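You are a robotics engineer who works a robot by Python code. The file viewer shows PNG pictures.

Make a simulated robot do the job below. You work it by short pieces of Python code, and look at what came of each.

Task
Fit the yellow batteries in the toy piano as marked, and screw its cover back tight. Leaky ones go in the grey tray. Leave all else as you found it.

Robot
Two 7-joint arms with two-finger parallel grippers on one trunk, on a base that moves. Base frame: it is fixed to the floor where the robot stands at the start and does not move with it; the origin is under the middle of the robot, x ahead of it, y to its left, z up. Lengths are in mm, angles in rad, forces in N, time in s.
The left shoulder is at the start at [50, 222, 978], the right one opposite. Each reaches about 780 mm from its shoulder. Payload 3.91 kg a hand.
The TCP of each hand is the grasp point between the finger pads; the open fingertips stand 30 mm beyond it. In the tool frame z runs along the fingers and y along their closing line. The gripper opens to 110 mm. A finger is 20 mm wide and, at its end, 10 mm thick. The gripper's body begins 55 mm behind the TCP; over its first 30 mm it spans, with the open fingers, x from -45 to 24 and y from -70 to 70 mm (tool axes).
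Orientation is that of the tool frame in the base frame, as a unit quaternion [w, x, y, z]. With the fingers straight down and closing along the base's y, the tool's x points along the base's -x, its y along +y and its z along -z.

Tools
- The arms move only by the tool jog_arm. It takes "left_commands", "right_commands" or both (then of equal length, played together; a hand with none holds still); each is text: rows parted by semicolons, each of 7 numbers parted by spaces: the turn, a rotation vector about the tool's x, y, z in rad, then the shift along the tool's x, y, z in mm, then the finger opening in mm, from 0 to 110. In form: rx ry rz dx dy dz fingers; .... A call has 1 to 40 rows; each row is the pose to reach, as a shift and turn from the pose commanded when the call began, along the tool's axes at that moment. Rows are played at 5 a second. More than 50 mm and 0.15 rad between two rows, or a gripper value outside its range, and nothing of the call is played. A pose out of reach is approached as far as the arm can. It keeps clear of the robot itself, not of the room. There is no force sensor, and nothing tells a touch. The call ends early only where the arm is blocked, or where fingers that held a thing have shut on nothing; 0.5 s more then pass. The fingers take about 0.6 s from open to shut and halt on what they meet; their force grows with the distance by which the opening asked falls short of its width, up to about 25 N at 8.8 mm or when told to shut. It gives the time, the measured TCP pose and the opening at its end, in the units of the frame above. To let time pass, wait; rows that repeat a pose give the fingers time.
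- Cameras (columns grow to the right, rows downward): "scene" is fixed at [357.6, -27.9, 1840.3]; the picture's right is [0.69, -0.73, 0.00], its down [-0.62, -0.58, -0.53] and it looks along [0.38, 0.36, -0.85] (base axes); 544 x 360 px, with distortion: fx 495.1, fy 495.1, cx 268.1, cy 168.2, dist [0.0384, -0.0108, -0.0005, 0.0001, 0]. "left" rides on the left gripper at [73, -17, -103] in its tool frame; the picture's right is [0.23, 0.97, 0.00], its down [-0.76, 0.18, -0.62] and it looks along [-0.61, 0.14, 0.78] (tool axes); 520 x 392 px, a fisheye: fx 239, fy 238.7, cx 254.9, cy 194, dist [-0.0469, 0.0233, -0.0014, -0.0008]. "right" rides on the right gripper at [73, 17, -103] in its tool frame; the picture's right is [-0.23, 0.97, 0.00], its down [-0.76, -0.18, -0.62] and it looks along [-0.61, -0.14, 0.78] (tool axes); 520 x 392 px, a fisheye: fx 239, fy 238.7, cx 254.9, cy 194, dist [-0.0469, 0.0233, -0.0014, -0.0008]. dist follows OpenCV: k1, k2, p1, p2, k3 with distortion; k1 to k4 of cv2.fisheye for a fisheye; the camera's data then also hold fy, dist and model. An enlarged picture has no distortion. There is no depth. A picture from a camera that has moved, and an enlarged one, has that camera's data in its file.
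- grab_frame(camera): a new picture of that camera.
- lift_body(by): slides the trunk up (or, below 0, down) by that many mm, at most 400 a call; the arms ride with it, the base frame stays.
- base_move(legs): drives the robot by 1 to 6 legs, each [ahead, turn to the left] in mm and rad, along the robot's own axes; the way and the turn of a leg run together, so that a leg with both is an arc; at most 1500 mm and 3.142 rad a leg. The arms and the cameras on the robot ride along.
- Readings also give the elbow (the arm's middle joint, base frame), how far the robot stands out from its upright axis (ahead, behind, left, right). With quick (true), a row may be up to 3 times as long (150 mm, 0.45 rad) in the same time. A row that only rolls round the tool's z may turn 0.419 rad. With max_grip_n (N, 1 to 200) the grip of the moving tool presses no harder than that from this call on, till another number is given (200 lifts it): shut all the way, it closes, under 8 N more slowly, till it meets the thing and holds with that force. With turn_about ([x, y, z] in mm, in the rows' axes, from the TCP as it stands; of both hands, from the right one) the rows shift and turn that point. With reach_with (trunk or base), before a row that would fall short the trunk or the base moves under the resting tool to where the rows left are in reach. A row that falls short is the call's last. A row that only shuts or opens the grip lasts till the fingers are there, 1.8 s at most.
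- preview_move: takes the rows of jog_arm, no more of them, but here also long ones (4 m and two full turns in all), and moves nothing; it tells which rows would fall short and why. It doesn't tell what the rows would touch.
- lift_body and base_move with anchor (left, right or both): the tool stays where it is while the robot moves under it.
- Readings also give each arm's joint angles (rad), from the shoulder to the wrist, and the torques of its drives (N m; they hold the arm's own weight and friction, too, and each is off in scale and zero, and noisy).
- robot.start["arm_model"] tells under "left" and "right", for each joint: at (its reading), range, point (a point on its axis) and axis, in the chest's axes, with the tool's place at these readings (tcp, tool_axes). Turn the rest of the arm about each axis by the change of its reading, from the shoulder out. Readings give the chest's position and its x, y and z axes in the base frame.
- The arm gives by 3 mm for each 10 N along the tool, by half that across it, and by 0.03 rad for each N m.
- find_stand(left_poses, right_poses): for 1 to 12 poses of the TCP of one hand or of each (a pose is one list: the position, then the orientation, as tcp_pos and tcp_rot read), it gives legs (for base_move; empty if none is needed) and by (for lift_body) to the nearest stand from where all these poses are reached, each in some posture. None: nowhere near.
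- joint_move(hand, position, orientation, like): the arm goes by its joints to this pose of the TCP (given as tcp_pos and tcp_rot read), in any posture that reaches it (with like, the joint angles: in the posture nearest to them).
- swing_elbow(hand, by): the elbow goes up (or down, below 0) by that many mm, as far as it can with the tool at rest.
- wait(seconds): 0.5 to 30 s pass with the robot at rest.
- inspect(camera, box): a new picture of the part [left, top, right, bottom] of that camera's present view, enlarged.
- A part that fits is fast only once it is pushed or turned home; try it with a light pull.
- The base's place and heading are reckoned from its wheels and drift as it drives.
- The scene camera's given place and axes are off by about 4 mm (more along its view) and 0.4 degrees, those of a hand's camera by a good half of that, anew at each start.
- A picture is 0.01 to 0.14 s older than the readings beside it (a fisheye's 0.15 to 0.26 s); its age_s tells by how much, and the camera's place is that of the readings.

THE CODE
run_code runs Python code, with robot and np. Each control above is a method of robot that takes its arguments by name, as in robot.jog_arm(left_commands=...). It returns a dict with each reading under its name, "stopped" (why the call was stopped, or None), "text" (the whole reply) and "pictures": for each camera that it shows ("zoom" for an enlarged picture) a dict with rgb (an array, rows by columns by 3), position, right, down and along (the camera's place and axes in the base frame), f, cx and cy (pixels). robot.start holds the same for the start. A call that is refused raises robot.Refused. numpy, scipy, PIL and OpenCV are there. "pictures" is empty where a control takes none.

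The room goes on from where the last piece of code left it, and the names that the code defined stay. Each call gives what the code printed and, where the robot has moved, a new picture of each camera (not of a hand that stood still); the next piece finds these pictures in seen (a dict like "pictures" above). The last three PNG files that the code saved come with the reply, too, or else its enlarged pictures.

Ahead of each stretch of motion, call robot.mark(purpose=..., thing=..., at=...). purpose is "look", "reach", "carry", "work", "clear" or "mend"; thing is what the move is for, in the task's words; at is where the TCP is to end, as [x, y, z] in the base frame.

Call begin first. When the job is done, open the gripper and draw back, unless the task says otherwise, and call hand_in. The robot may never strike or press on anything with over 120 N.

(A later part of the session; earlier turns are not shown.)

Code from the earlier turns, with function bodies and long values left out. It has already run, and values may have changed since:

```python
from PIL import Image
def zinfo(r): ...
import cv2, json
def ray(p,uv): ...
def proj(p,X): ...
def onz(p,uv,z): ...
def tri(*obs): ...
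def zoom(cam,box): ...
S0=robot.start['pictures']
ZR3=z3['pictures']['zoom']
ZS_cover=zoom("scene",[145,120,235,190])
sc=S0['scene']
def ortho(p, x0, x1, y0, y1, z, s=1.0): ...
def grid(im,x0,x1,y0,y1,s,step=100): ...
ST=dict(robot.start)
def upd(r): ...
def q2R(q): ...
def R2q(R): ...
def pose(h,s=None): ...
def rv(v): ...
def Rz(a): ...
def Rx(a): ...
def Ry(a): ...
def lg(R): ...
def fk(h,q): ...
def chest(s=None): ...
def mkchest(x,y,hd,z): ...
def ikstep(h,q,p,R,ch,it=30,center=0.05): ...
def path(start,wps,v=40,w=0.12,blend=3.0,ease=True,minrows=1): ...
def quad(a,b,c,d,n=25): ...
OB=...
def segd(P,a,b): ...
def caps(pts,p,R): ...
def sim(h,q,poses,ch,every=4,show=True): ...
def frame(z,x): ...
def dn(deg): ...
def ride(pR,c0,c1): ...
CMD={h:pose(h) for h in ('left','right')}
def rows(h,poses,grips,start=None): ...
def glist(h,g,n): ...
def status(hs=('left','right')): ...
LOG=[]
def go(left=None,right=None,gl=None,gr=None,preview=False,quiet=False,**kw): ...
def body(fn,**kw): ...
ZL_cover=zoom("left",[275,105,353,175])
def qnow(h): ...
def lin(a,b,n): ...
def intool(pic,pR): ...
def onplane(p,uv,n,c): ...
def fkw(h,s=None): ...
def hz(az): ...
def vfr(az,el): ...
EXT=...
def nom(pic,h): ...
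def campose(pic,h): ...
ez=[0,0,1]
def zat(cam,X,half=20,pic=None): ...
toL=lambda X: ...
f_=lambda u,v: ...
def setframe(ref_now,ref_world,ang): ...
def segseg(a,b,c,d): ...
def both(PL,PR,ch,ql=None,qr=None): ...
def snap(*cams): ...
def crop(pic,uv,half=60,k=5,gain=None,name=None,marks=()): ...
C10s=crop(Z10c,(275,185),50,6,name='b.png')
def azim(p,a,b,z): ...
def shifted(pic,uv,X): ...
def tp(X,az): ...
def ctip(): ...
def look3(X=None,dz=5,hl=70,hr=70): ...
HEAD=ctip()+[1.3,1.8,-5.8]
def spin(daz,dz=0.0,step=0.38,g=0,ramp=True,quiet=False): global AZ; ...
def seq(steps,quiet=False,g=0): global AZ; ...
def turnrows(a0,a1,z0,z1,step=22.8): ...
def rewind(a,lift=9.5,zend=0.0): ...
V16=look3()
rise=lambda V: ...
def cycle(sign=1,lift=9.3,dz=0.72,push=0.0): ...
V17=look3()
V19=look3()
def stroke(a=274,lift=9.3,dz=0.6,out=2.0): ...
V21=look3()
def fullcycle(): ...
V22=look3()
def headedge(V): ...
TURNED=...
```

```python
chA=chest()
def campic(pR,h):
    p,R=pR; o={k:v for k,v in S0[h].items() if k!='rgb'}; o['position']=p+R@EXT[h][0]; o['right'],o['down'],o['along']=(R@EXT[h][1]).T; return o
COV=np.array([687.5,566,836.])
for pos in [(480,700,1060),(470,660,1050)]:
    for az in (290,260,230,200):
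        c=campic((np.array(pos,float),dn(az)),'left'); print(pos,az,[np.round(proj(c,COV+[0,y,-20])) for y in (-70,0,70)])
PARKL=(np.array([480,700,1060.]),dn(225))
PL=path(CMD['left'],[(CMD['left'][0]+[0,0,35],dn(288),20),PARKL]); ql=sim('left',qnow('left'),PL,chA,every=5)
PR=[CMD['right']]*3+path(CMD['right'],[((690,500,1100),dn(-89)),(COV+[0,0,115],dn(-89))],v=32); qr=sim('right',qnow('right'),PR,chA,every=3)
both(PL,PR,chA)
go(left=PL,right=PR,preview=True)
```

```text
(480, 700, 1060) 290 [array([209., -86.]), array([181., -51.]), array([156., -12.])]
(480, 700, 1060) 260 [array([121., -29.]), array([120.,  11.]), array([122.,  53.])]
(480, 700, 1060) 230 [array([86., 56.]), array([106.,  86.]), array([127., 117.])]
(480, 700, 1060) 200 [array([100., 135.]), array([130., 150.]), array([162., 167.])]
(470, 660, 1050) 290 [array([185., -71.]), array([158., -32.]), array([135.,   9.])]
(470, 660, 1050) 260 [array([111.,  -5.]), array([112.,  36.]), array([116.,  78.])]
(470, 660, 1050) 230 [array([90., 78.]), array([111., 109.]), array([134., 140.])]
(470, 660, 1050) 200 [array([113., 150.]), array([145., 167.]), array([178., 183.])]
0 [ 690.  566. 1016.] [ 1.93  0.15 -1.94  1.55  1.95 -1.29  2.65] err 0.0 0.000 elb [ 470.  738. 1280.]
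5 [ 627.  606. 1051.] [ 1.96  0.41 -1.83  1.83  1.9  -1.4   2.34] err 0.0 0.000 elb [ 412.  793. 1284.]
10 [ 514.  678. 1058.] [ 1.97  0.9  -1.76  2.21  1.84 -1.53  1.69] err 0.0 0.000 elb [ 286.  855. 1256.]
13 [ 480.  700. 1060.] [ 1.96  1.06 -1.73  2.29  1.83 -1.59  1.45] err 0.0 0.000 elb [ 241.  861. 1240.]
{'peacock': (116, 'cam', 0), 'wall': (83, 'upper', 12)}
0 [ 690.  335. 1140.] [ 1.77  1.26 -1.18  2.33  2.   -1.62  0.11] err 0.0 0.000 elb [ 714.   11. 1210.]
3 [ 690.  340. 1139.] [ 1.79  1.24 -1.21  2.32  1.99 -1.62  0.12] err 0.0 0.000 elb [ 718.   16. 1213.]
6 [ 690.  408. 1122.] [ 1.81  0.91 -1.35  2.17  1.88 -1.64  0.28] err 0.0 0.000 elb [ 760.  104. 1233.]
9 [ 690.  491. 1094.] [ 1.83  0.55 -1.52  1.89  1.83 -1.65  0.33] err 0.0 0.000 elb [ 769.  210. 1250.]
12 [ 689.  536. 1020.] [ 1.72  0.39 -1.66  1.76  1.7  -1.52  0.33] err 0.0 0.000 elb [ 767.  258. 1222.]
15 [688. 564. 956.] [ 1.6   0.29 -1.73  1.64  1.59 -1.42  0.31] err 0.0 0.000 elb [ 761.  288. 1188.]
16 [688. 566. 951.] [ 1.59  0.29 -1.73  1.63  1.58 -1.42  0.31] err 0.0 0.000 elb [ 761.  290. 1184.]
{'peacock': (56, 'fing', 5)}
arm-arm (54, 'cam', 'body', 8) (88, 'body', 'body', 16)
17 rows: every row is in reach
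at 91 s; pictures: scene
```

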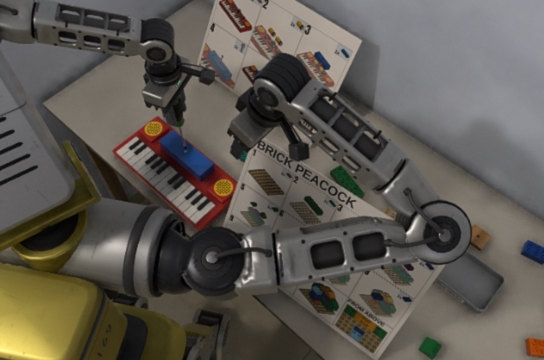

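```python
HEAD_A=HEAD.copy()
PARKL=(np.array([470,680,1055.]),dn(218))
PL=path(CMD['left'],[(CMD['left'][0]+[0,0,35],dn(288),20),PARKL])
PR=[CMD['right']]*4+path(CMD['right'],[((690,505,1105),dn(-89)),(COV+[1,4,105],dn(-89))],v=32)
robot.mark(purpose="reach",thing="battery cover",at=(COV+[0,0,10]).tolist())
r=go(left=PL,right=PR,gr=66)
S24=snap('left','right'); ST24=dict(ST)
Z24r=zat('right',COV,95,S24['right']); Z24l=zat('left',COV,45,S24['left']); Z24s=zat('left',COV,18,S24['left'])
```

```text
left tcp [ 468.9  678.2 1054. ] cmd-meas [1.1 1.8 1. ] rot [ 0.002  0.007 -0.005] grip 31.8 
   q [2.112, 1.035, -1.89, 2.368, 1.866, -1.484, 1.388] elb [239.3, 855.0, 1261.6] 
   tq [7.29, -3.44, 4.54, -1.26, 0.05, 0.04, 0.05]
right tcp [686.  563.7 942.3] cmd-meas [ 2.5  6.3 -1.3] rot [-0.     0.006 -0.002] grip 64.5 
   q [1.491, 0.293, -1.632, 1.632, 1.485, -1.494, 0.312] elb [758.5, 288.0, 1155.4] 
   tq [12.68, 0.13, 5.85, 0.35, 0.04, 0.07, -0.06]
t 94.5 base [315.8, 351.4, 0.552] chest [319.2, 354.1, 1181.0] stopped None
at 95 s; pictures: scene, right, left, 196_zoom.png, 197_zoom.png, 198_zoom.png
```

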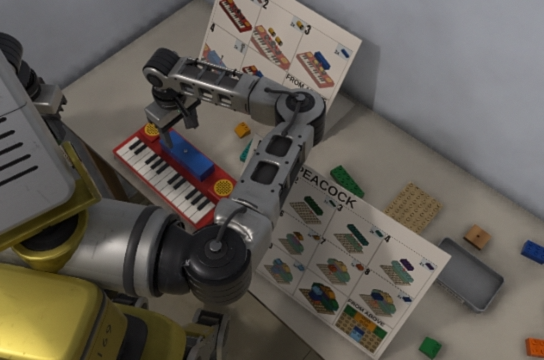

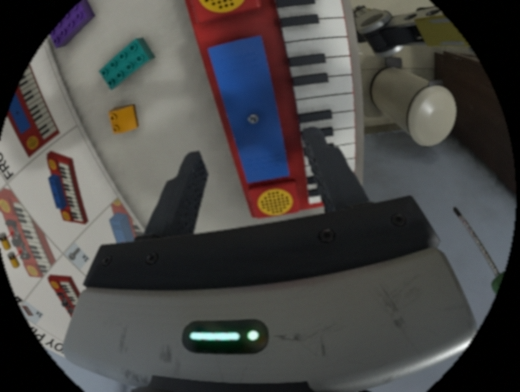

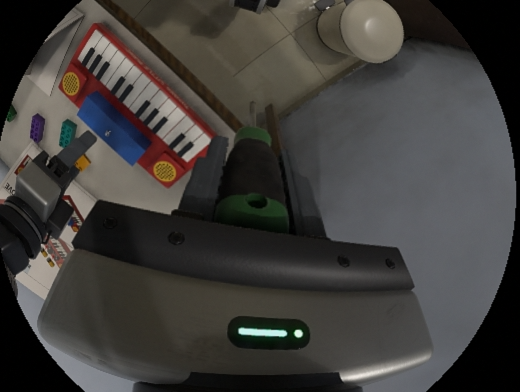

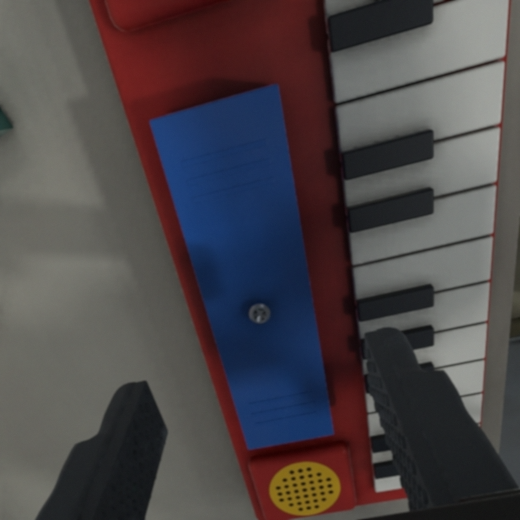

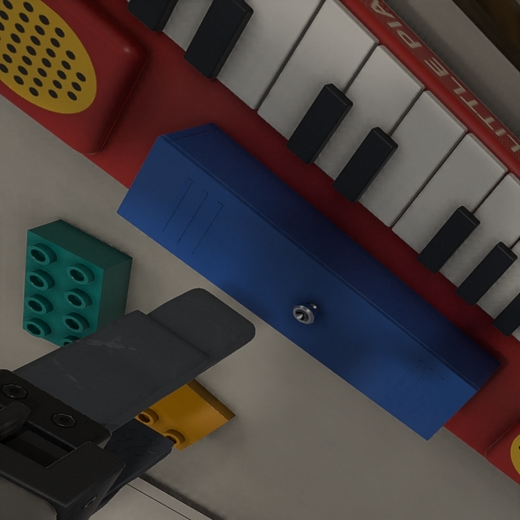

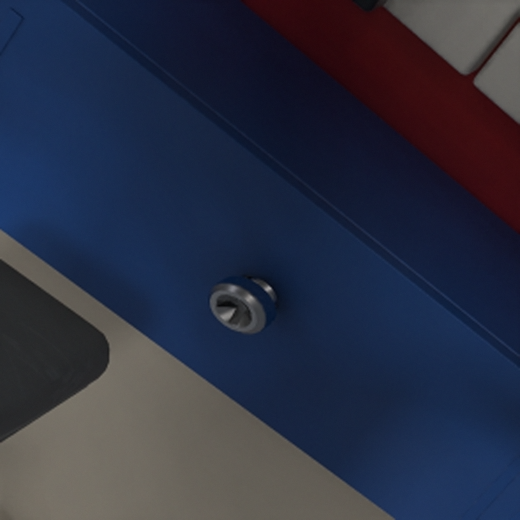

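```python
def est(h,pic=None):
    pic=pic or robot.grab_frame(camera=h)['pictures'][h]
    a=pose(h); b=campose(pic,h); return ((a[0]+b[0])/2, a[1]@rv(lg(a[1].T@b[1])/2))
r=upd(robot.swing_elbow(hand='right',by=135)); LOG.append({k:v for k,v in r.items() if k!='pictures'})
status(['right'])
S25=snap('left','right'); ST25=dict(ST)
print(est('right',S25['right'])[0], campose(S24['right'],'right')[0], campose(S25['right'],'right')[0])
for a,b in [((150,121),(116,212)),((277,85),(162,134)),((246,449),(428,440)),((333,433),(477,390)),((259,314),(303,315))]:
    print(tri((Z24r,a),(Z24l,b)), onz(Z24r,a,836))
print('bottom', onplane(Z24l,(214,124),[1,0,0],tri((Z24r,(277,85)),(Z24l,(162,134)))[0][0]), onplane(Z24l,(162,134),[1,0,0],tri((Z24r,(277,85)),(Z24l,(162,134)))[0][0]))
print('key edge',onz(Z24r,(335,105),810),onz(Z24r,(353,266),810))
Z25r=zat('right',COV,95,S25['right'])
P=path(CMD['right'],[(COV+[0,0,10],dn(-89))]); sim('right',qnow('right'),P,chest(),every=2)
```

```text
right tcp [686.1 563.6 942.4] cmd-meas [ 2.4  6.4 -1.4] rot [-0.001  0.007  0.   ] grip 64.5 
   q [2.005, 0.082, -2.285, 1.634, 2.061, -0.935, 0.195] elb [717.3, 328.4, 1294.6] 
   tq [12.14, 1.89, 4.19, -2.04, 0.12, 0.0, -0.16]
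t 95.9 base [315.8, 351.4, 0.552] chest [319.0, 354.1, 1181.8] stopped None
[685.549 563.577 942.806] [685.237 563.192 942.811] [684.999 563.554 943.212]
(array([710.47 , 492.621, 842.419]), [1.84, 1.84]) [710.807 491.049 836.   ]
(array([665.969, 491.998, 839.785]), [1.5, 1.5]) [665.217 490.674 836.   ]
(array([711.47 , 637.286, 837.75 ]), [1.97, 1.97]) [710.498 636.524 836.   ]
(array([665.034, 636.053, 838.927]), [2.18, 2.18]) [663.772 635.879 836.   ]
(array([688.311, 564.397, 846.881]), [2.21, 2.21]) [688.029 566.374 836.   ]
bottom [665.969 494.881 812.448] [665.969 493.686 840.66 ]
key edge [643.85  501.418 810.   ] [642.725 562.755 810.   ]
0 [688. 570. 935.] [ 1.94  0.1  -2.23  1.6   1.99 -0.98  0.21] err 0.0 0.000 elb [ 726.  328. 1278.]
2 [688. 568. 893.] [ 1.79  0.13 -2.18  1.58  1.82 -1.    0.27] err 0.0 0.000 elb [ 740.  327. 1234.]
4 [688. 566. 852.] [ 1.63  0.15 -2.13  1.53  1.67 -1.02  0.3 ] err 0.0 0.000 elb [ 745.  326. 1190.]
5 [688. 566. 846.] [ 1.59  0.16 -2.1   1.52  1.63 -1.05  0.3 ] err 0.0 0.000 elb [ 747.  322. 1178.]
{'peacock': (32, 'fore', 5)}
at 96 s; pictures: scene, 203_zoom.png
```

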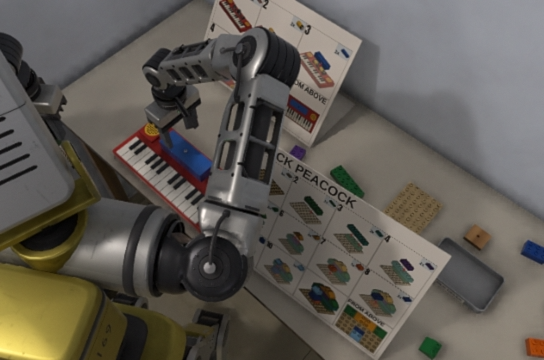

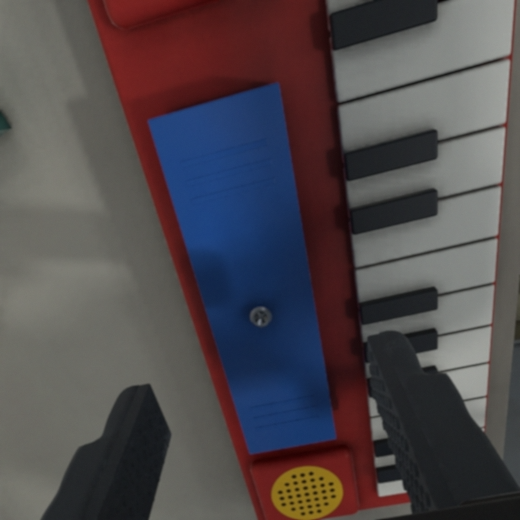

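```python
CMD['right']=est('right',S25['right']); CMD['right']=(CMD['right'][0]-[0,0,0.7],CMD['right'][1])
RC=dn(-89.6); COVG=np.array([687,566,849.])
P=path(CMD['right'],[(COVG+[0,0,32],RC)],v=25,blend=2)
r=go(right=P,gr=59)
S26=snap('left','right')
Z26r=zat('right',COV,95,S26['right'])
```

```text
right tcp [690.  567.2 884. ] cmd-meas [-3.  -1.2 -3. ] rot [ 0.    -0.008 -0.   ] grip 58.6 
   q [1.768, 0.122, -2.201, 1.557, 1.826, -0.979, 0.267] elb [739.1, 329.0, 1229.3] 
   tq [11.57, 0.7, 4.48, -0.75, 0.0, -0.02, -0.05]
t 97.2 base [315.8, 351.5, 0.552] chest [317.7, 352.8, 1182.0] stopped None
at 97 s; pictures: scene, right, 208_zoom.png
```

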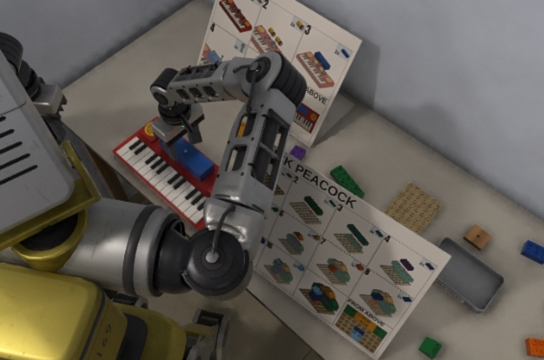

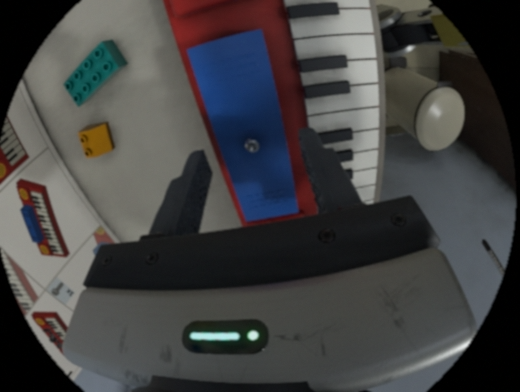

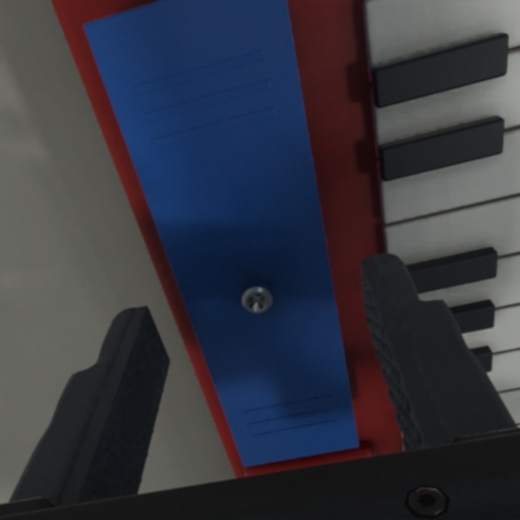

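```python
T=nom(Z26r,'right'); pr,Rr_=est('right',S26['right']); print(pr,lg(Rr_@RC.T))
print('fingers',[onplane(T,u,ez,30) for u in [(147,306),(170,362),(362,260)]])
for z in (43,45,47):
    c=[onplane(T,u,ez,z) for u in [(85,22),(243,466),(359,446),(287,0)]]
    print(z,c,np.linalg.norm(c[0]-c[1]),np.linalg.norm(c[1]-c[2]),'screw',onplane(T,(257,301),ez,z-7))
print(tri((Z26r,(85,22)),(Z24r,(150,121))),tri((Z26r,(243,466)),(Z24r,(246,449))),tri((Z26r,(359,446)),(Z24r,(333,433))),tri((Z26r,(257,301)),(Z24r,(259,314))))
```

```text
[688.613 566.704 883.737] [-0.001  0.009 -0.   ]
fingers [array([ 12.346, -30.803,  30.   ]), array([ -7.213, -30.826,  30.   ]), array([12.175, 30.14 , 30.   ])]
43 [array([ 76.739, -23.354,  43.   ]), array([-68.437, -23.885,  43.   ]), array([-68.05 ,  22.074,  43.   ]), array([70.231, 21.904, 43.   ])] 145.17778874073878 45.9609925304977 screw [ 3.802 -0.798 36.   ]
45 [array([ 76.791, -23.907,  45.   ]), array([-70.375, -24.445,  45.   ]), array([-69.982,  22.144,  45.   ]), array([70.193, 21.971, 45.   ])] 147.16652557280366 46.59059516790177 screw [ 2.806 -1.054 38.   ]
47 [array([ 76.842, -24.46 ,  47.   ]), array([-72.312, -25.005,  47.   ]), array([-71.914,  22.213,  47.   ]), array([70.155, 22.039, 47.   ])] 149.15526240486858 47.22019780530585 screw [ 1.81 -1.31 40.  ]
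(array([706.354, 490.475, 857.389]), [0.52, 0.52]) (array([708.914, 630.389, 844.75 ]), [0.14, 0.14]) (array([664.283, 629.257, 845.58 ]), [0.27, 0.27]) (array([687.136, 561.366, 849.618]), [0.33, 0.33])
at 97 s; pictures: none, as the robot has not moved
```

```python
CMD['right']=(pr-[0.5,0,1.0],rv([0,0.005,0])@RC)
COVG=pr+Rr_@[1.5,-0.5,33.0]+[0,0,-1]; print(COVG)
P=path(CMD['right'],[(COVG,RC)],v=14,blend=2); n=len(P)
r=go(right=P+[P[-1]],gr=[58]*n+[0])
S27=snap('left','right'); ST27=dict(ST); print(est('right',S27['right'])[0])
Z27r=zoom('right',[150,30,350,230]); Z27l=zat('left',COV,45,S27['left'])
```

```text
[688.826 565.19  849.734]
right tcp [688.7 566.  848.7] cmd-meas [ 0.126 -0.81   1.034] rot [ 0.001  0.004 -0.002] grip 45.6 
   q [1.67, 0.117, -2.192, 1.513, 1.728, -0.976, 0.293] elb [739.0, 331.7, 1197.5] 
   tq [12.45, 0.83, 4.86, -1.12, 0.05, 0.03, -0.11]
t 99.5 base [315.8, 351.4, 0.552] chest [319.0, 351.3, 1180.9] stopped None
[688.323 565.28  849.267]
at 100 s; pictures: scene, right, 213_zoom.png, 214_zoom.png
```

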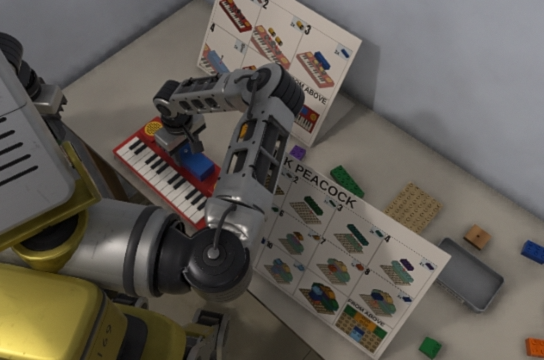

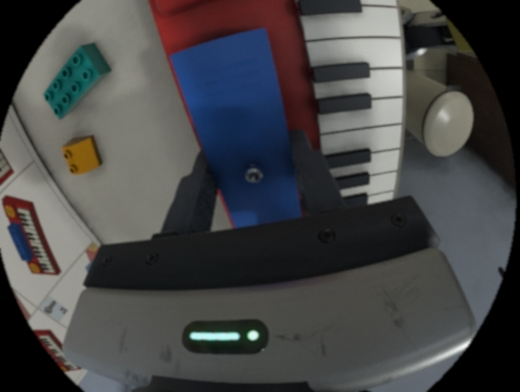

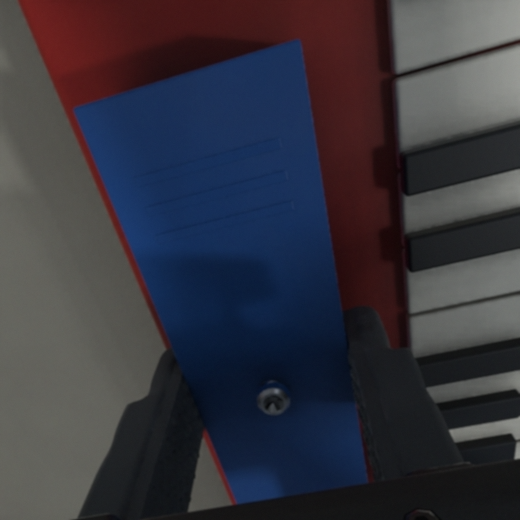

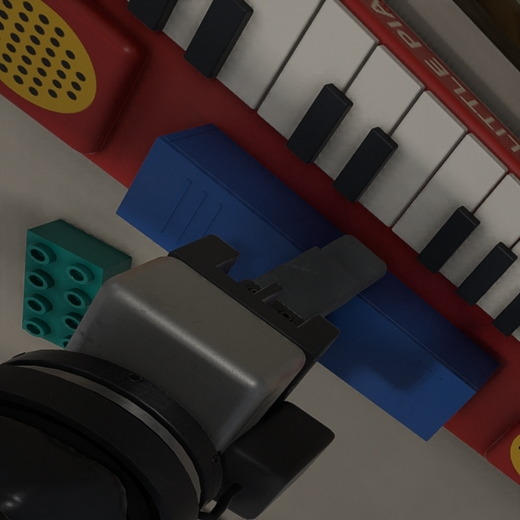

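```python
PARKC=np.array([788,600,820.])
robot.mark(purpose="carry",thing="battery cover",at=PARKC.tolist())
P=[(COVG+[0,0,z],RC) for z in (1.5,4,7)]
r=go(right=P)
S28=snap('left','right'); print(est('right',S28['right'])[0])
Z28r=zoom('right',[150,30,350,230]); Z28l=zat('left',COV,45,S28['left'])
```

```text
right tcp [689.1 565.  853.8] cmd-meas [-0.274  0.19   2.934] rot [ 0.001  0.004 -0.002] grip 45.6 
   q [1.681, 0.122, -2.185, 1.527, 1.73, -0.983, 0.298] elb [740.3, 331.5, 1201.0] 
   tq [12.68, 0.89, 4.8, -0.85, 0.17, -0.16, -0.13]
t 100.4 base [315.8, 351.5, 0.552] chest [319.0, 351.3, 1180.8] stopped None
[688.066 564.989 854.127]
at 100 s; pictures: scene, right, 219_zoom.png, 220_zoom.png
```

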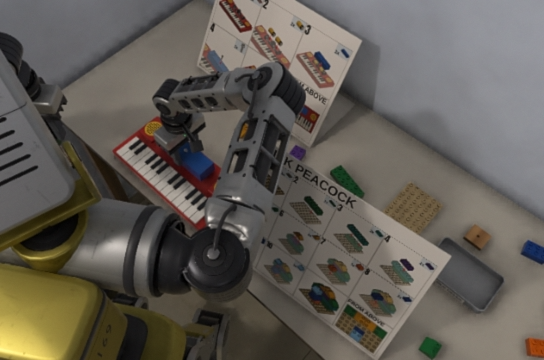

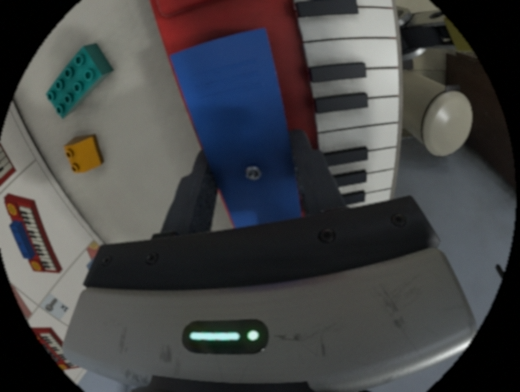

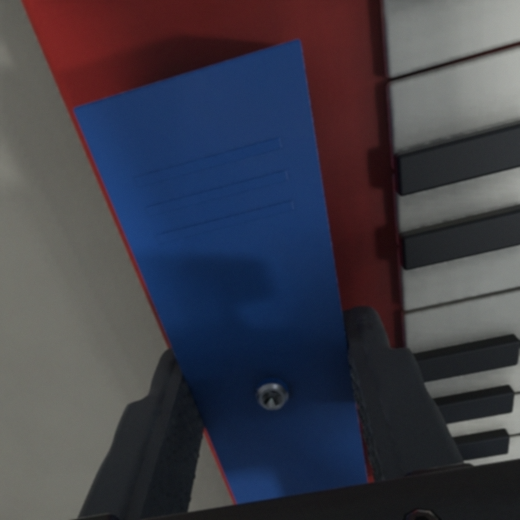

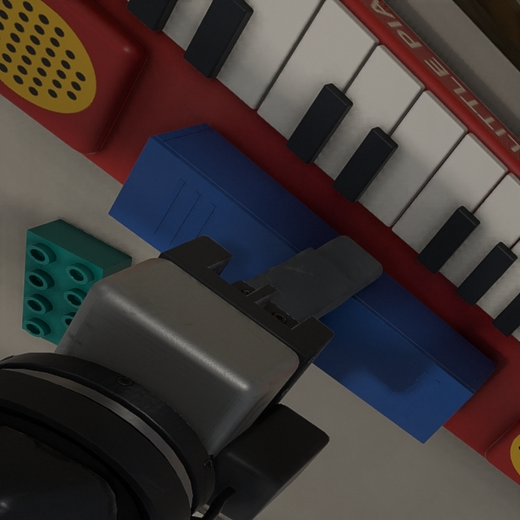

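```python
p=S27['right']
print('orange',[np.round(onz(p,u,785)) for u in [(95,136),(102,167),(68,175),(63,145)]])
print('teal',[np.round(onz(p,u,785)) for u in [(94,44),(109,66),(57,119),(44,95)]])
print('piano back',onz(Z26r,(50,0),806),onz(Z26r,(235,476),806))
# cover height and piano height from the early pictures
for pic,a,b in [(ZS_cover,(322,286),(329,319)),(ZS_cover,(394,223),(399,258)),(ZR3,(132,268),(79,226)),(ZL_cover,(66,201),(59,169)),(Z24l,(162,134),(214,124))]:
    A=onz(pic,a,837); o,d=ray(pic,b); t=((A-o)[:2]@d[:2])/(d[:2]@d[:2]); print('cover h',837-(o+t*d)[2])
Zp=zoom('left',[60,10,130,100]); Zq=zoom('left',[140,120,220,200])
```

```text
orange [array([827., 525., 785.]), array([839., 557., 785.]), array([895., 551., 785.]), array([876., 518., 785.])]
teal [array([790., 450., 785.]), array([783., 474., 785.]), array([866., 491., 785.]), array([869., 462., 785.])]
piano back [727.062 482.13  806.   ] [724.809 673.661 806.   ]
cover h 30.241089923337768
cover h 31.23520842956964
cover h 30.577637139847184
cover h 30.831055785471563
cover h 29.2322958401312
at 100 s; pictures: 222_zoom.png, 223_zoom.png
```

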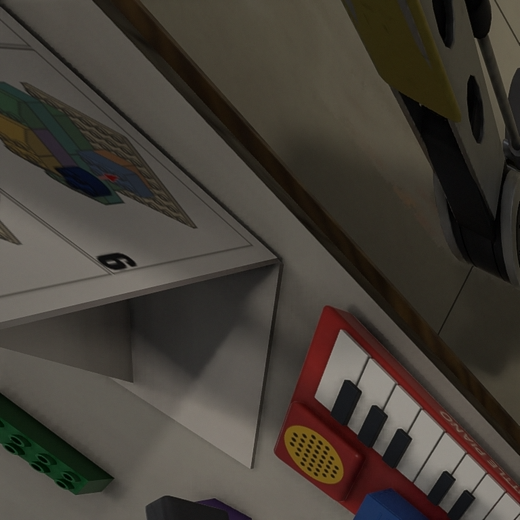

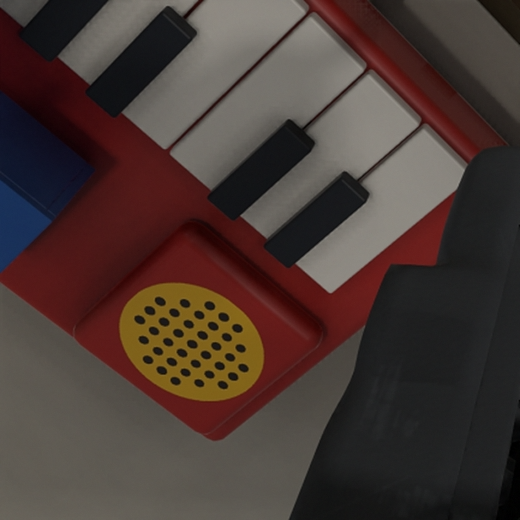

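```python
PARKC=np.array([780,610,820.5])
P=path(CMD['right'],[(COVG+[0,0,42],RC,12),(COVG+[4,2,62],RC,20),(PARKC+[-4,-2,85],RC,28),(PARKC+[0,0,15],RC,24),(PARKC,RC,8)],blend=2.5)
sim('right',qnow('right'),P,chest(),every=4)
if go(right=P,preview=True):
    r=go(right=P)
    S29=snap('left','right'); ST29=dict(ST); print(est('right',S29['right'])[0])
    Z29l=zat('left',COV+[0,0,-15],42,S29['left']); Z29c=zat('left',PARKC+[0,0,-30],42,S29['left']); Z29r=zat('right',COV+[0,-20,-15],60,S29['right'])
```

```text
0 [689. 565. 859.] [ 1.66  0.15 -2.13  1.53  1.69 -1.03  0.3 ] err 0.0 0.000 elb [ 745.  323. 1195.]
4 [695. 568. 902.] [ 1.63  0.22 -1.94  1.55  1.64 -1.21  0.28] err 0.0 0.000 elb [ 754.  304. 1192.]
8 [771. 606. 896.] [ 1.51  0.14 -1.82  1.12  1.63 -1.31 -0.04] err 0.0 0.000 elb [ 742.  328. 1158.]
12 [780. 610. 827.] [ 1.33  0.07 -1.77  0.92  1.51 -1.26 -0.14] err 0.0 0.000 elb [ 724.  341. 1106.]
14 [780. 610. 820.] [ 1.3   0.06 -1.73  0.9   1.47 -1.27 -0.15] err 0.0 0.000 elb [ 722.  341. 1099.]
{'peacock': (-17, 'fore', 14), 'pianosheet': (113, 'body', 14)}
15 rows: every row is in reach
right tcp [782.5 612.7 831.3] cmd-meas [ -2.5  -2.7 -10.8] rot [-0.004  0.007 -0.002] grip 45.6 
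   q [1.48, 0.003, -2.103, 0.899, 1.841, -1.1, -0.168] elb [720.6, 362.2, 1145.4] 
   tq [3.56, -0.45, -0.5, 0.37, -0.07, 0.9, -0.04]
t 103.8 base [315.8, 351.4, 0.552] chest [316.4, 351.4, 1183.7] stopped None
[781.937 611.602 832.223]
at 104 s; pictures: scene, right, 228_zoom.png, 229_zoom.png, 230_zoom.png
```

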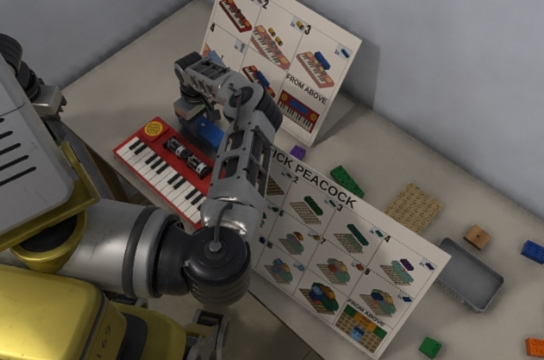

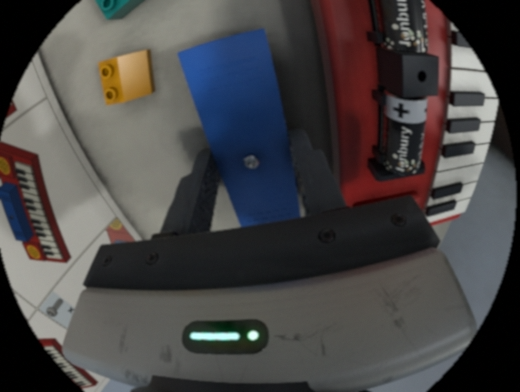

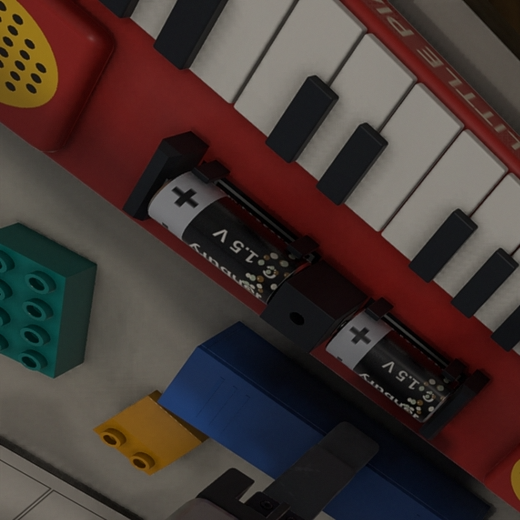

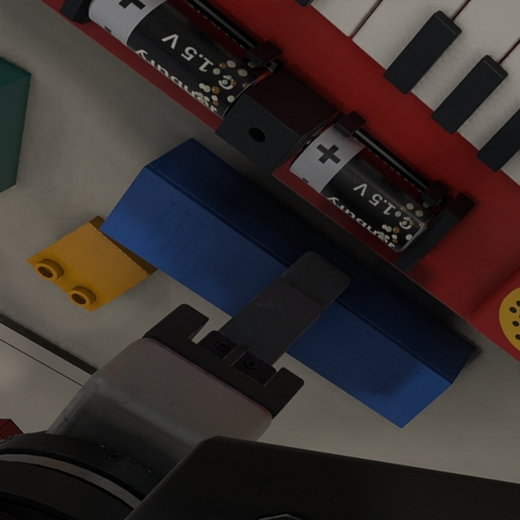

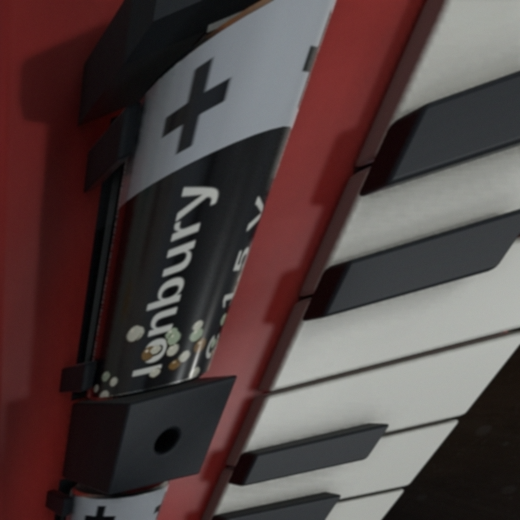

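```python
now=robot.grab_frame(camera='scene')['pictures']['scene']
d=np.abs(now['rgb'].astype(float)-sc['rgb'].astype(float)).sum(2)
Image.fromarray(np.clip(d*2,0,255).astype(np.uint8)).resize((1088,720)).save('a.png')
Z29s=zoom("scene",[145,120,235,190]); Image.fromarray(np.vstack([ZS_cover['rgb'],Z29s['rgb']])).save('b.png')
Z29g=zoom('right',[150,30,350,230]); Image.fromarray(np.hstack([Z28r['rgb'],Z29g['rgb']])).save('c.png')
q0=np.array(LOG[-2]['right_joint angles'])
for cen in (0,0.01,0.02,0.05):
    q=q0.copy()
    for p_,R_ in P[:-1]: q,_,_,pts=ikstep('right',q,p_,R_,chest(LOG[-2]),it=14,center=cen)
    q,_,_,pts=ikstep('right',q,*pose('right'),chest(),it=14,center=0)
    print(cen,q,pts[3])
print(qnow('right'),ST['right_elbow'])
c,Rc=chest(); _,_,pts,_=fk('right',qnow('right')); pts=pts@Rc.T+c
print('axis distance to sheet',segd(OB['peacock'],pts[3],pts[5]),segd(OB['peacock'],pts[1],pts[3]))
```

```text
0 [ 1.481 -0.002 -2.118  0.887  1.86  -1.091 -0.178] [ 717.895  360.141 1147.534]
0.01 [ 1.432  0.024 -1.998  0.887  1.735 -1.147 -0.164] [ 720.143  353.753 1135.132]
0.02 [ 1.395  0.039 -1.91   0.887  1.647 -1.189 -0.158] [ 720.821  349.621 1125.656]
0.05 [ 1.323  0.058 -1.747  0.887  1.489 -1.265 -0.158] [ 719.934  343.427 1107.875]
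[ 1.48   0.003 -2.103  0.899  1.841 -1.1   -0.168] [720.6, 362.2, 1145.4]
axis distance to sheet 81.90845081341772 99.07601918334682
at 104 s; pictures: a.png, b.png, c.png
```

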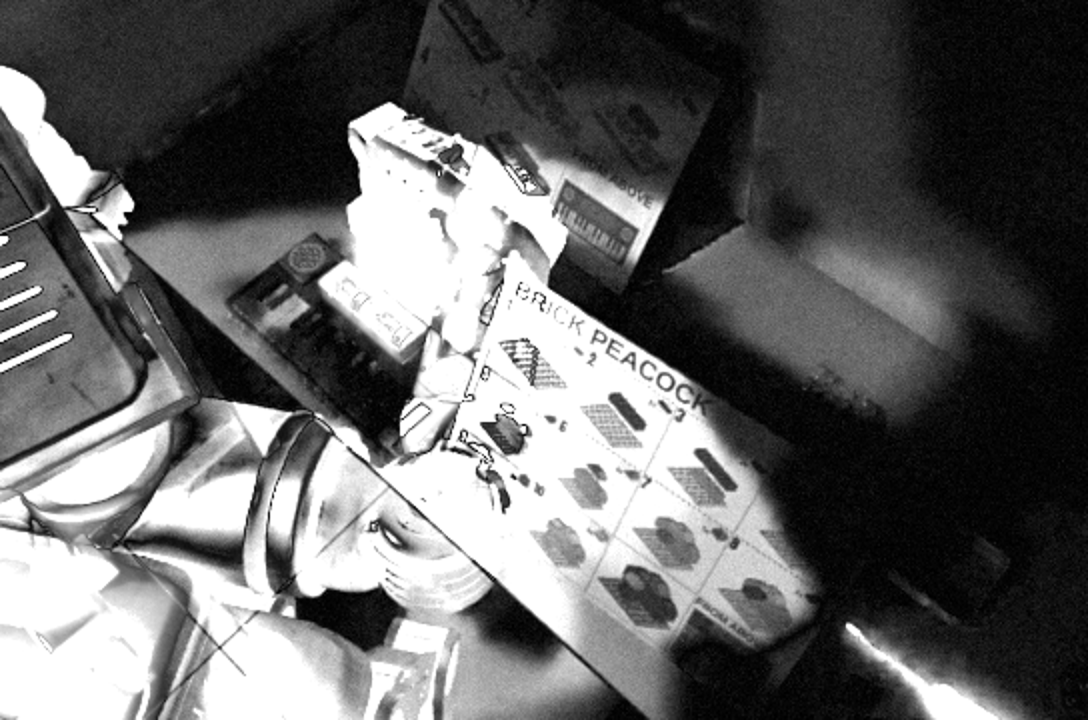

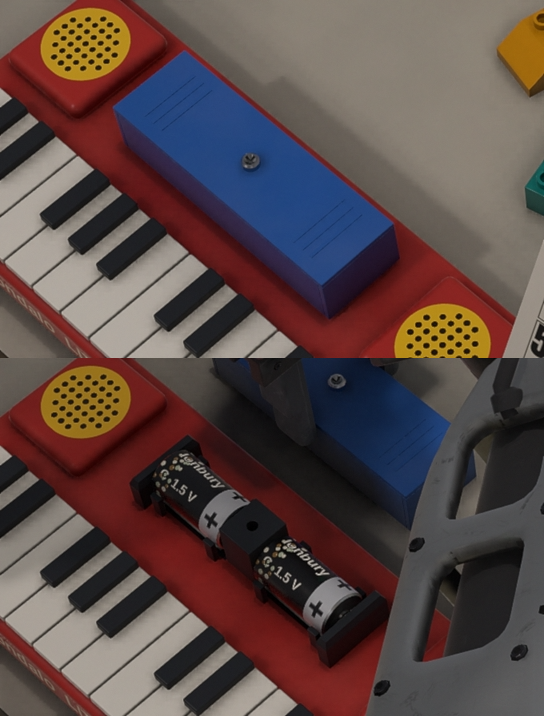

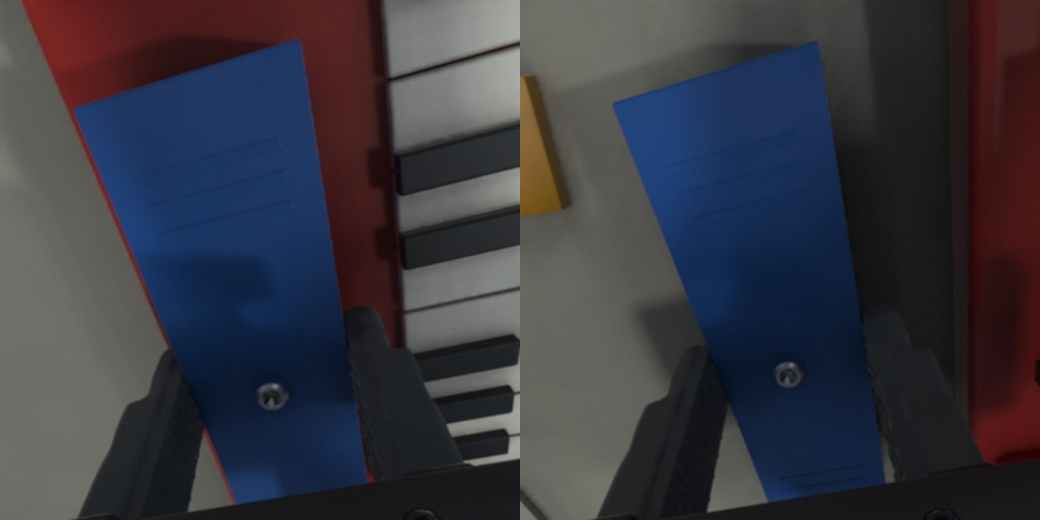

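```python
_ik=ikstep
def ikstep(h,q,p,R,ch,it=30,center=0.0): return _ik(h,q,p,R,ch,it,center)
def clearance(h,P,ch=None,q=None):
    q=qnow(h) if q is None else q; ch=ch or chest(); w=(999,)
    for i,(p,R) in enumerate(P):
        q,ep,er,pts=ikstep(h,q,p,R,ch,it=14)
        for on,Q in OB.items():
            for nm,a,b,r_ in caps(pts,p,R): w=min(w,(round(segd(Q,a,b)-r_),on,nm,i))
    print('clearance',w,'end q',np.round(q,2),'elbow',np.round(pts[3]),'err',round(ep,1)); return w[0]
P=[(PARKC+[0,0,8],RC),(PARKC+[0,0,8],RC)]
P+=path(P[-1],[(PARKC+[0,0,45],RC,20),((745,605,905),RC,28),((688,600,905),RC,28)],blend=2.5)
G=[0,60,60,60,60,56,50,44]
if clearance('right',P)>10 and go(right=P,preview=True):
    robot.mark(purpose="reach",thing="leaky battery",at=[688,603,846])
    r=go(right=P,gr=G)
    S30=snap('left','right'); ST30=dict(ST); print(est('right',S30['right'])[0])
    Z30l=zat('left',COV+[0,0,-15],36,S30['left']); Z30r=zat('right',COV+[0,36,-15],48,S30['right']); Z30n=zat('right',COV+[0,-36,-15],52,S30['right'])
```

```text
clearance (24, 'peacock', 'fore', 0) end q [ 1.72  0.07 -2.09  1.42  1.82 -1.11  0.23] elbow [ 729.  343. 1220.] err 0.0
11 rows: every row is in reach
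right tcp [687.1 601.6 903.1] cmd-meas [ 0.9 -1.6  1.9] rot [-0.     0.006 -0.002] grip 43.8 
   q [1.73, 0.063, -2.093, 1.428, 1.82, -1.1, 0.241] elb [730.7, 342.9, 1220.5] 
   tq [12.6, 0.51, 4.79, -1.79, 0.12, -0.02, -0.15]
t 106.5 base [315.8, 351.4, 0.552] chest [318.1, 352.3, 1182.1] stopped None
[686.687 601.376 903.216]
at 107 s; pictures: scene, right, 239_zoom.png, 240_zoom.png, 241_zoom.png
```

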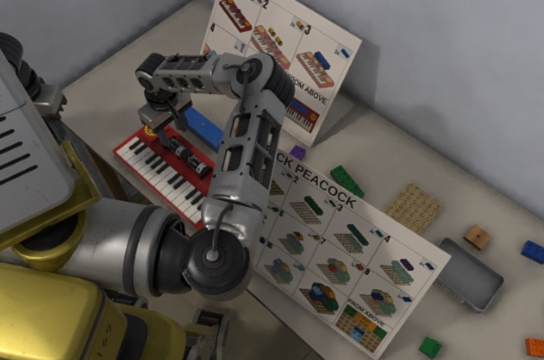

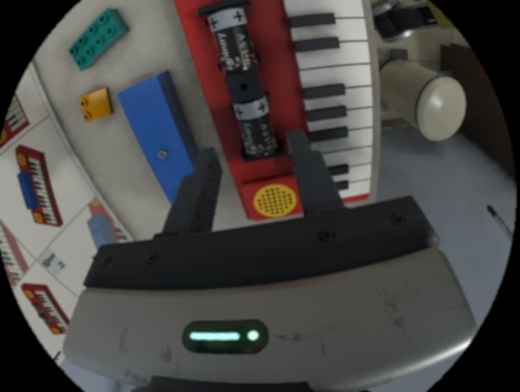

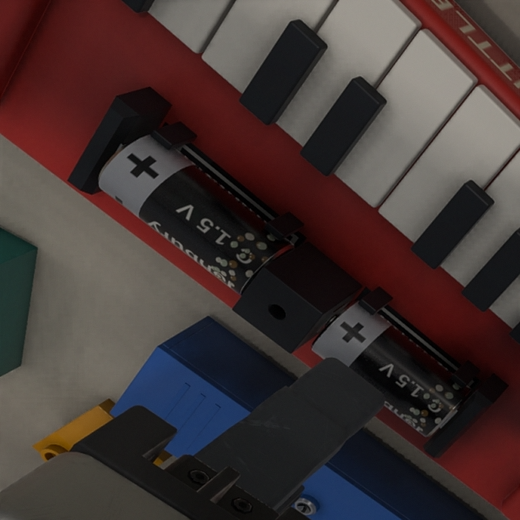

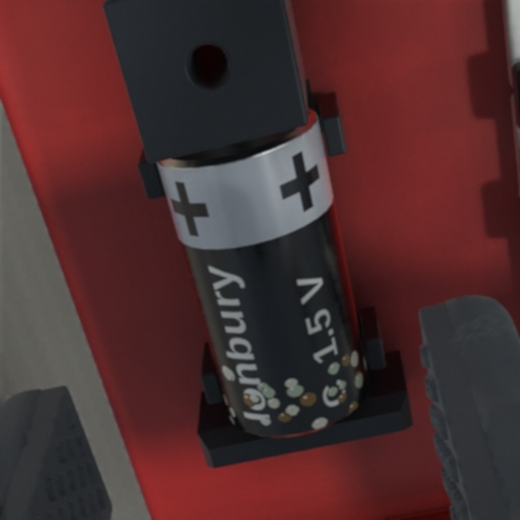

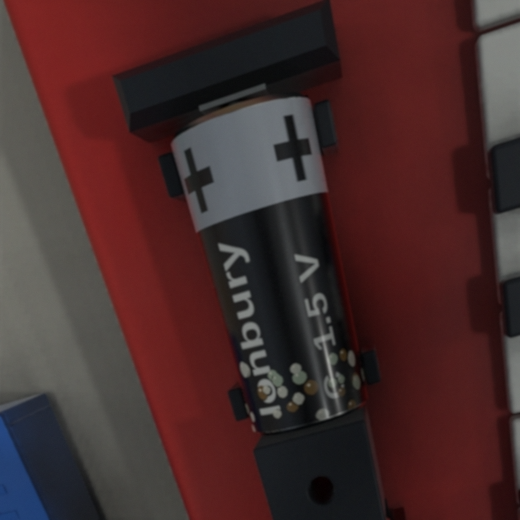

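```python
def bright(p,gam=0.55,g=None,k=1):
    im=p['rgb'].astype(float); g=g or np.percentile(im,99.5); o=np.clip(255*(im/g)**gam,0,255).astype(np.uint8)
    return o if k==1 else cv2.resize(o,None,fx=k,fy=k,interpolation=cv2.INTER_CUBIC)
def big(p,name,k=1.6,gam=0.55,marks=(),lines=()):
    o={a:b for a,b in p.items() if a!='rgb'}; im=bright(p,gam,None,k); kk=im.shape[1]/p['rgb'].shape[1]
    o['rgb']=im; o['f']=p['f']*kk; o['cx']=(p['cx']+0.5)*kk-0.5; o['cy']=(p['cy']+0.5)*kk-0.5
    im=im.copy()
    for X in marks:
        a=proj(o,X); cv2.drawMarker(im,(int(round(a[0])),int(round(a[1]))),(0,255,0),cv2.MARKER_CROSS,10,1)
    for Ls in lines:
        pts=np.array([proj(o,X) for X in Ls]); cv2.polylines(im,[np.round(pts*8).astype(np.int32)],False,(0,255,0),1,cv2.LINE_AA,3)
    Image.fromarray(im).save(name); return o
B30a=big(zat('left',COV+[0,-36,-15],20,S30['left']),'a.png')
B30b=big(zat('left',COV+[0,36,-15],20,S30['left']),'b.png')
B30s=big(zoom("scene",[150,128,220,182]),'c.png',2)
```

```text
at 107 s; pictures: a.png, b.png, c.png
```

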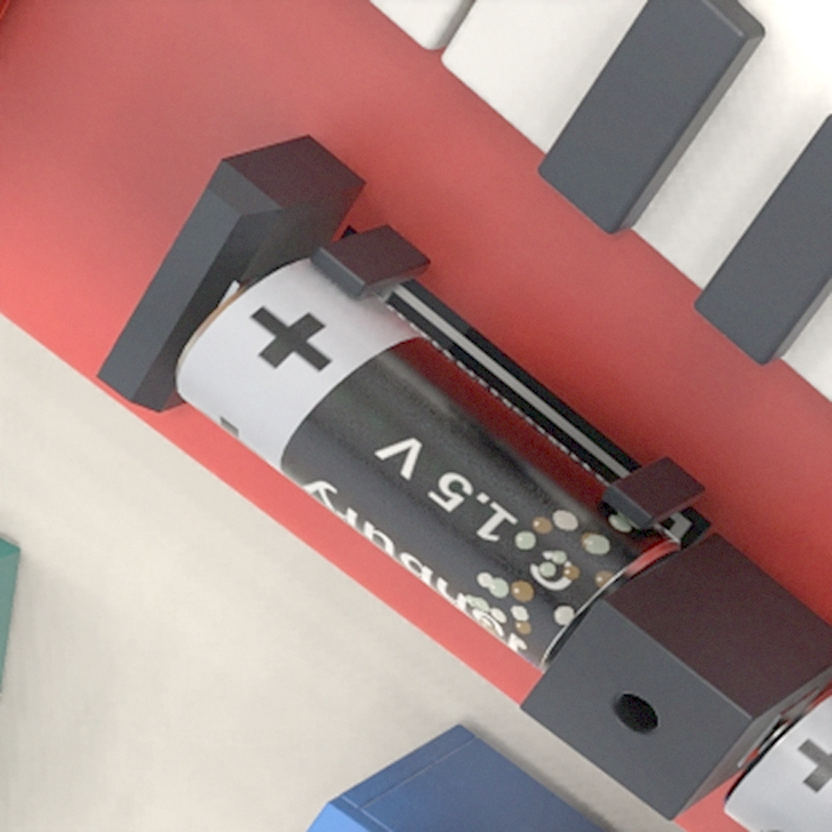

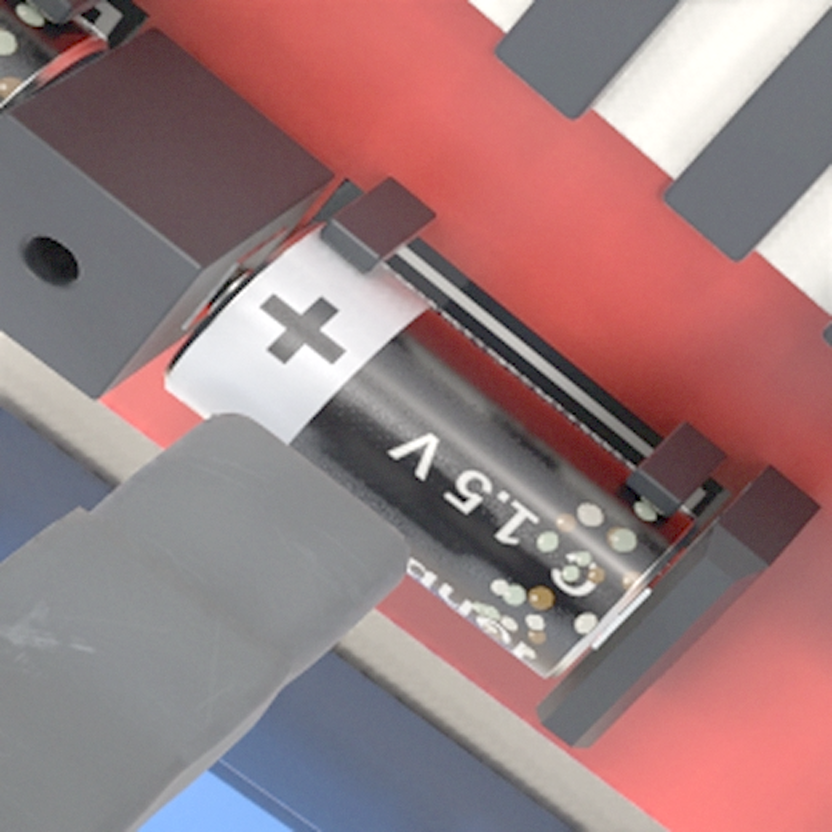

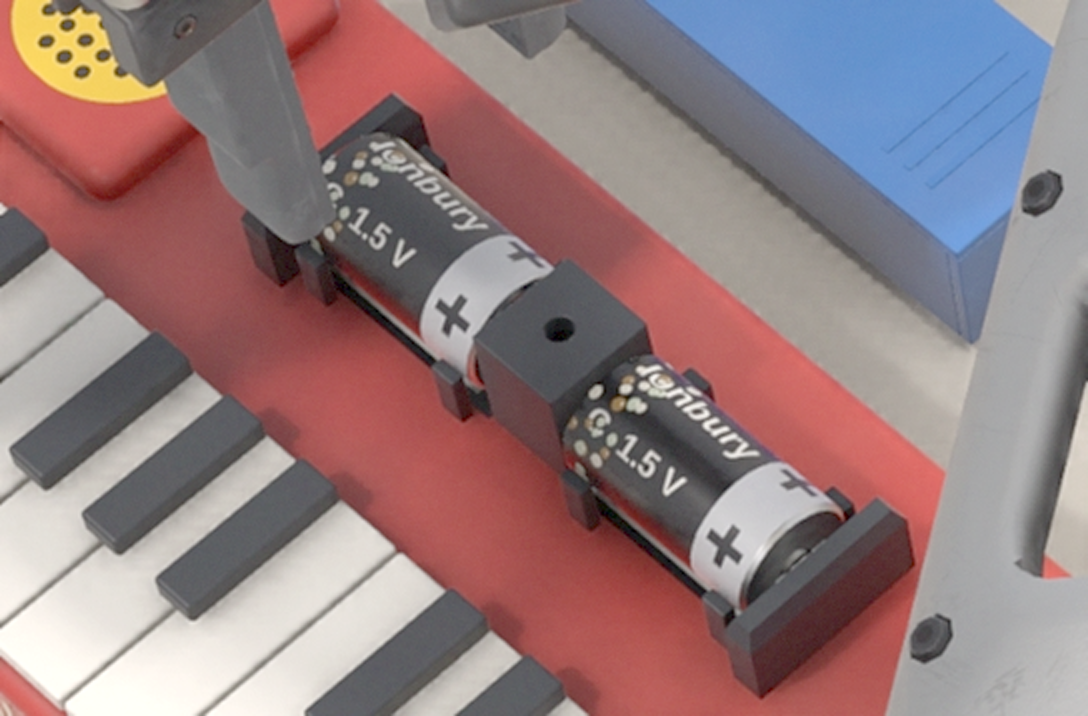

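```python
pr,Rr_=est('right',S30['right']); print(pr,lg(Rr_@RC.T))
print('hole',tri((Z30r,(209,65)),(B30a,(635,712))))
print('post corners',tri((Z30r,(307,127)),(B30b,(200,268))),tri((Z30r,(146,162)),(B30b,(98,396))),tri((Z30n,(254,449)),(B30a,(522,706))),tri((Z30n,(365,420)),(B30a,(607,593))))
print('wall far',tri((Z30r,(210,467)),(B30b,(583,746))),tri((Z30r,(412,426)),(B30b,(768,563))))
print('wall near',tri((Z30n,(113,77)),(B30a,(99,377))),tri((Z30n,(329,2)),(B30a,(223,160))))
xw=tri((Z30r,(307,127)),(B30b,(200,268)))[0]
Bl=shifted(B30b,(200,268),xw)
print('post foot',onplane(Bl,(334,177),[1,0,0],xw[0]))
T=nom(Z30r,'right'); Tn=nom(Z30n,'right')
for z in (66,68,70):
    print(z,'hole',onplane(T,(209,65),ez,z),'corners',onplane(T,(307,127),ez,z),onplane(T,(146,162),ez,z),onplane(Tn,(254,449),ez,z),onplane(Tn,(365,420),ez,z))
z=82
for a,b in [((160,170),(320,128)),((228,400),(365,370))]:
    A,B=onplane(T,a,ez,z),onplane(T,b,ez,z); print((A+B)/2,np.linalg.norm(A-B))
print('ends',onplane(T,(240,161),ez,z-13),onplane(T,(300,436),ez,z-13))
print('near ends',onplane(Tn,(238,107),ez,z-13),onplane(Tn,(310,425),ez,z-13))
```

```text
[686.687 601.376 903.216] [-0.    -0.005  0.001]
hole (array([686.357, 564.002, 840.704]), [1.56, 1.56])
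post corners (array([674.888, 574.521, 840.782]), [1.36, 1.36]) (array([698.579, 574.66 , 838.951]), [1.37, 1.37]) (array([697.976, 553.804, 840.247]), [1.65, 1.65]) (array([674.767, 553.61 , 839.412]), [1.38, 1.38])
wall far (array([704.5  , 632.173, 828.563]), [1.55, 1.55]) (array([667.028, 632.161, 827.576]), [1.35, 1.35])
wall near (array([704.923, 497.423, 832.244]), [1.68, 1.68]) (array([667.881, 496.393, 829.829]), [1.23, 1.23])
post foot [674.888 574.75  813.448]
66 hole [37.83  0.94 66.  ] corners [26.793 12.451 66.   ] [ 27.357 -11.296  66.   ] [ 48.466 -10.703  66.   ] [48.373 12.719 66.   ]
68 hole [37.414  0.75  68.   ] corners [26.246 12.397 68.   ] [ 26.817 -11.631  68.   ] [ 48.176 -11.031  68.   ] [48.082 12.669 68.   ]
70 hole [36.997  0.56  70.   ] corners [25.699 12.343 70.   ] [ 26.277 -11.966  70.   ] [ 47.886 -11.359  70.   ] [47.79  12.618 70.   ]
[21.578  0.903 82.   ] 26.128143197150187
[-20.534   1.027  82.   ] 25.330501553321
ends [23.538  1.761 69.   ] [-23.605   0.811  69.   ]
near ends [97.103  2.114 69.   ] [49.626  1.415 69.   ]
at 107 s; pictures: none, as the robot has not moved
```

```python
CMD['right']=(pr+[0.5,0,1.0],CMD['right'][1])
BAYF=pr+Rr_@[-2.5,1.3,58.5]; print(BAYF)
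P=path(CMD['right'],[(BAYF+[0,0,25],RC,20),(BAYF-[0,0,0.7],RC,12)],blend=2); n=len(P)
if clearance('right',P)>15:
    r=go(right=P+[P[-1]],gr=[42]*n+[0])
    S31=snap('left','right'); ST31=dict(ST); E31=est('right',S31['right']); print(E31[0])
    Z31r=zoom('right',[170,70,330,230]); Z31l=zat('left',COV+[0,0,-15],36,S31['left'])
```

```text
[685.681 603.845 844.709]
clearance (54, 'peacock', 'fore', 5) end q [ 1.6   0.01 -2.15  1.33  1.77 -1.02  0.23] elbow [ 724.  358. 1181.] err 0.0
right tcp [687.  603.1 843.3] cmd-meas [-1.319  0.745  0.709] rot [-0.     0.006 -0.002] grip 24.1 
   q [1.611, 0.01, -2.157, 1.332, 1.763, -1.016, 0.234] elb [722.6, 360.9, 1184.3] 
   tq [12.04, -1.01, 4.51, 0.59, 0.4, 0.1, -0.02]
t 108.5 base [315.9, 351.4, 0.552] chest [319.0, 354.1, 1181.5] stopped None
[686.583 603.195 843.41 ]
at 109 s; pictures: scene, right, 249_zoom.png, 250_zoom.png
```

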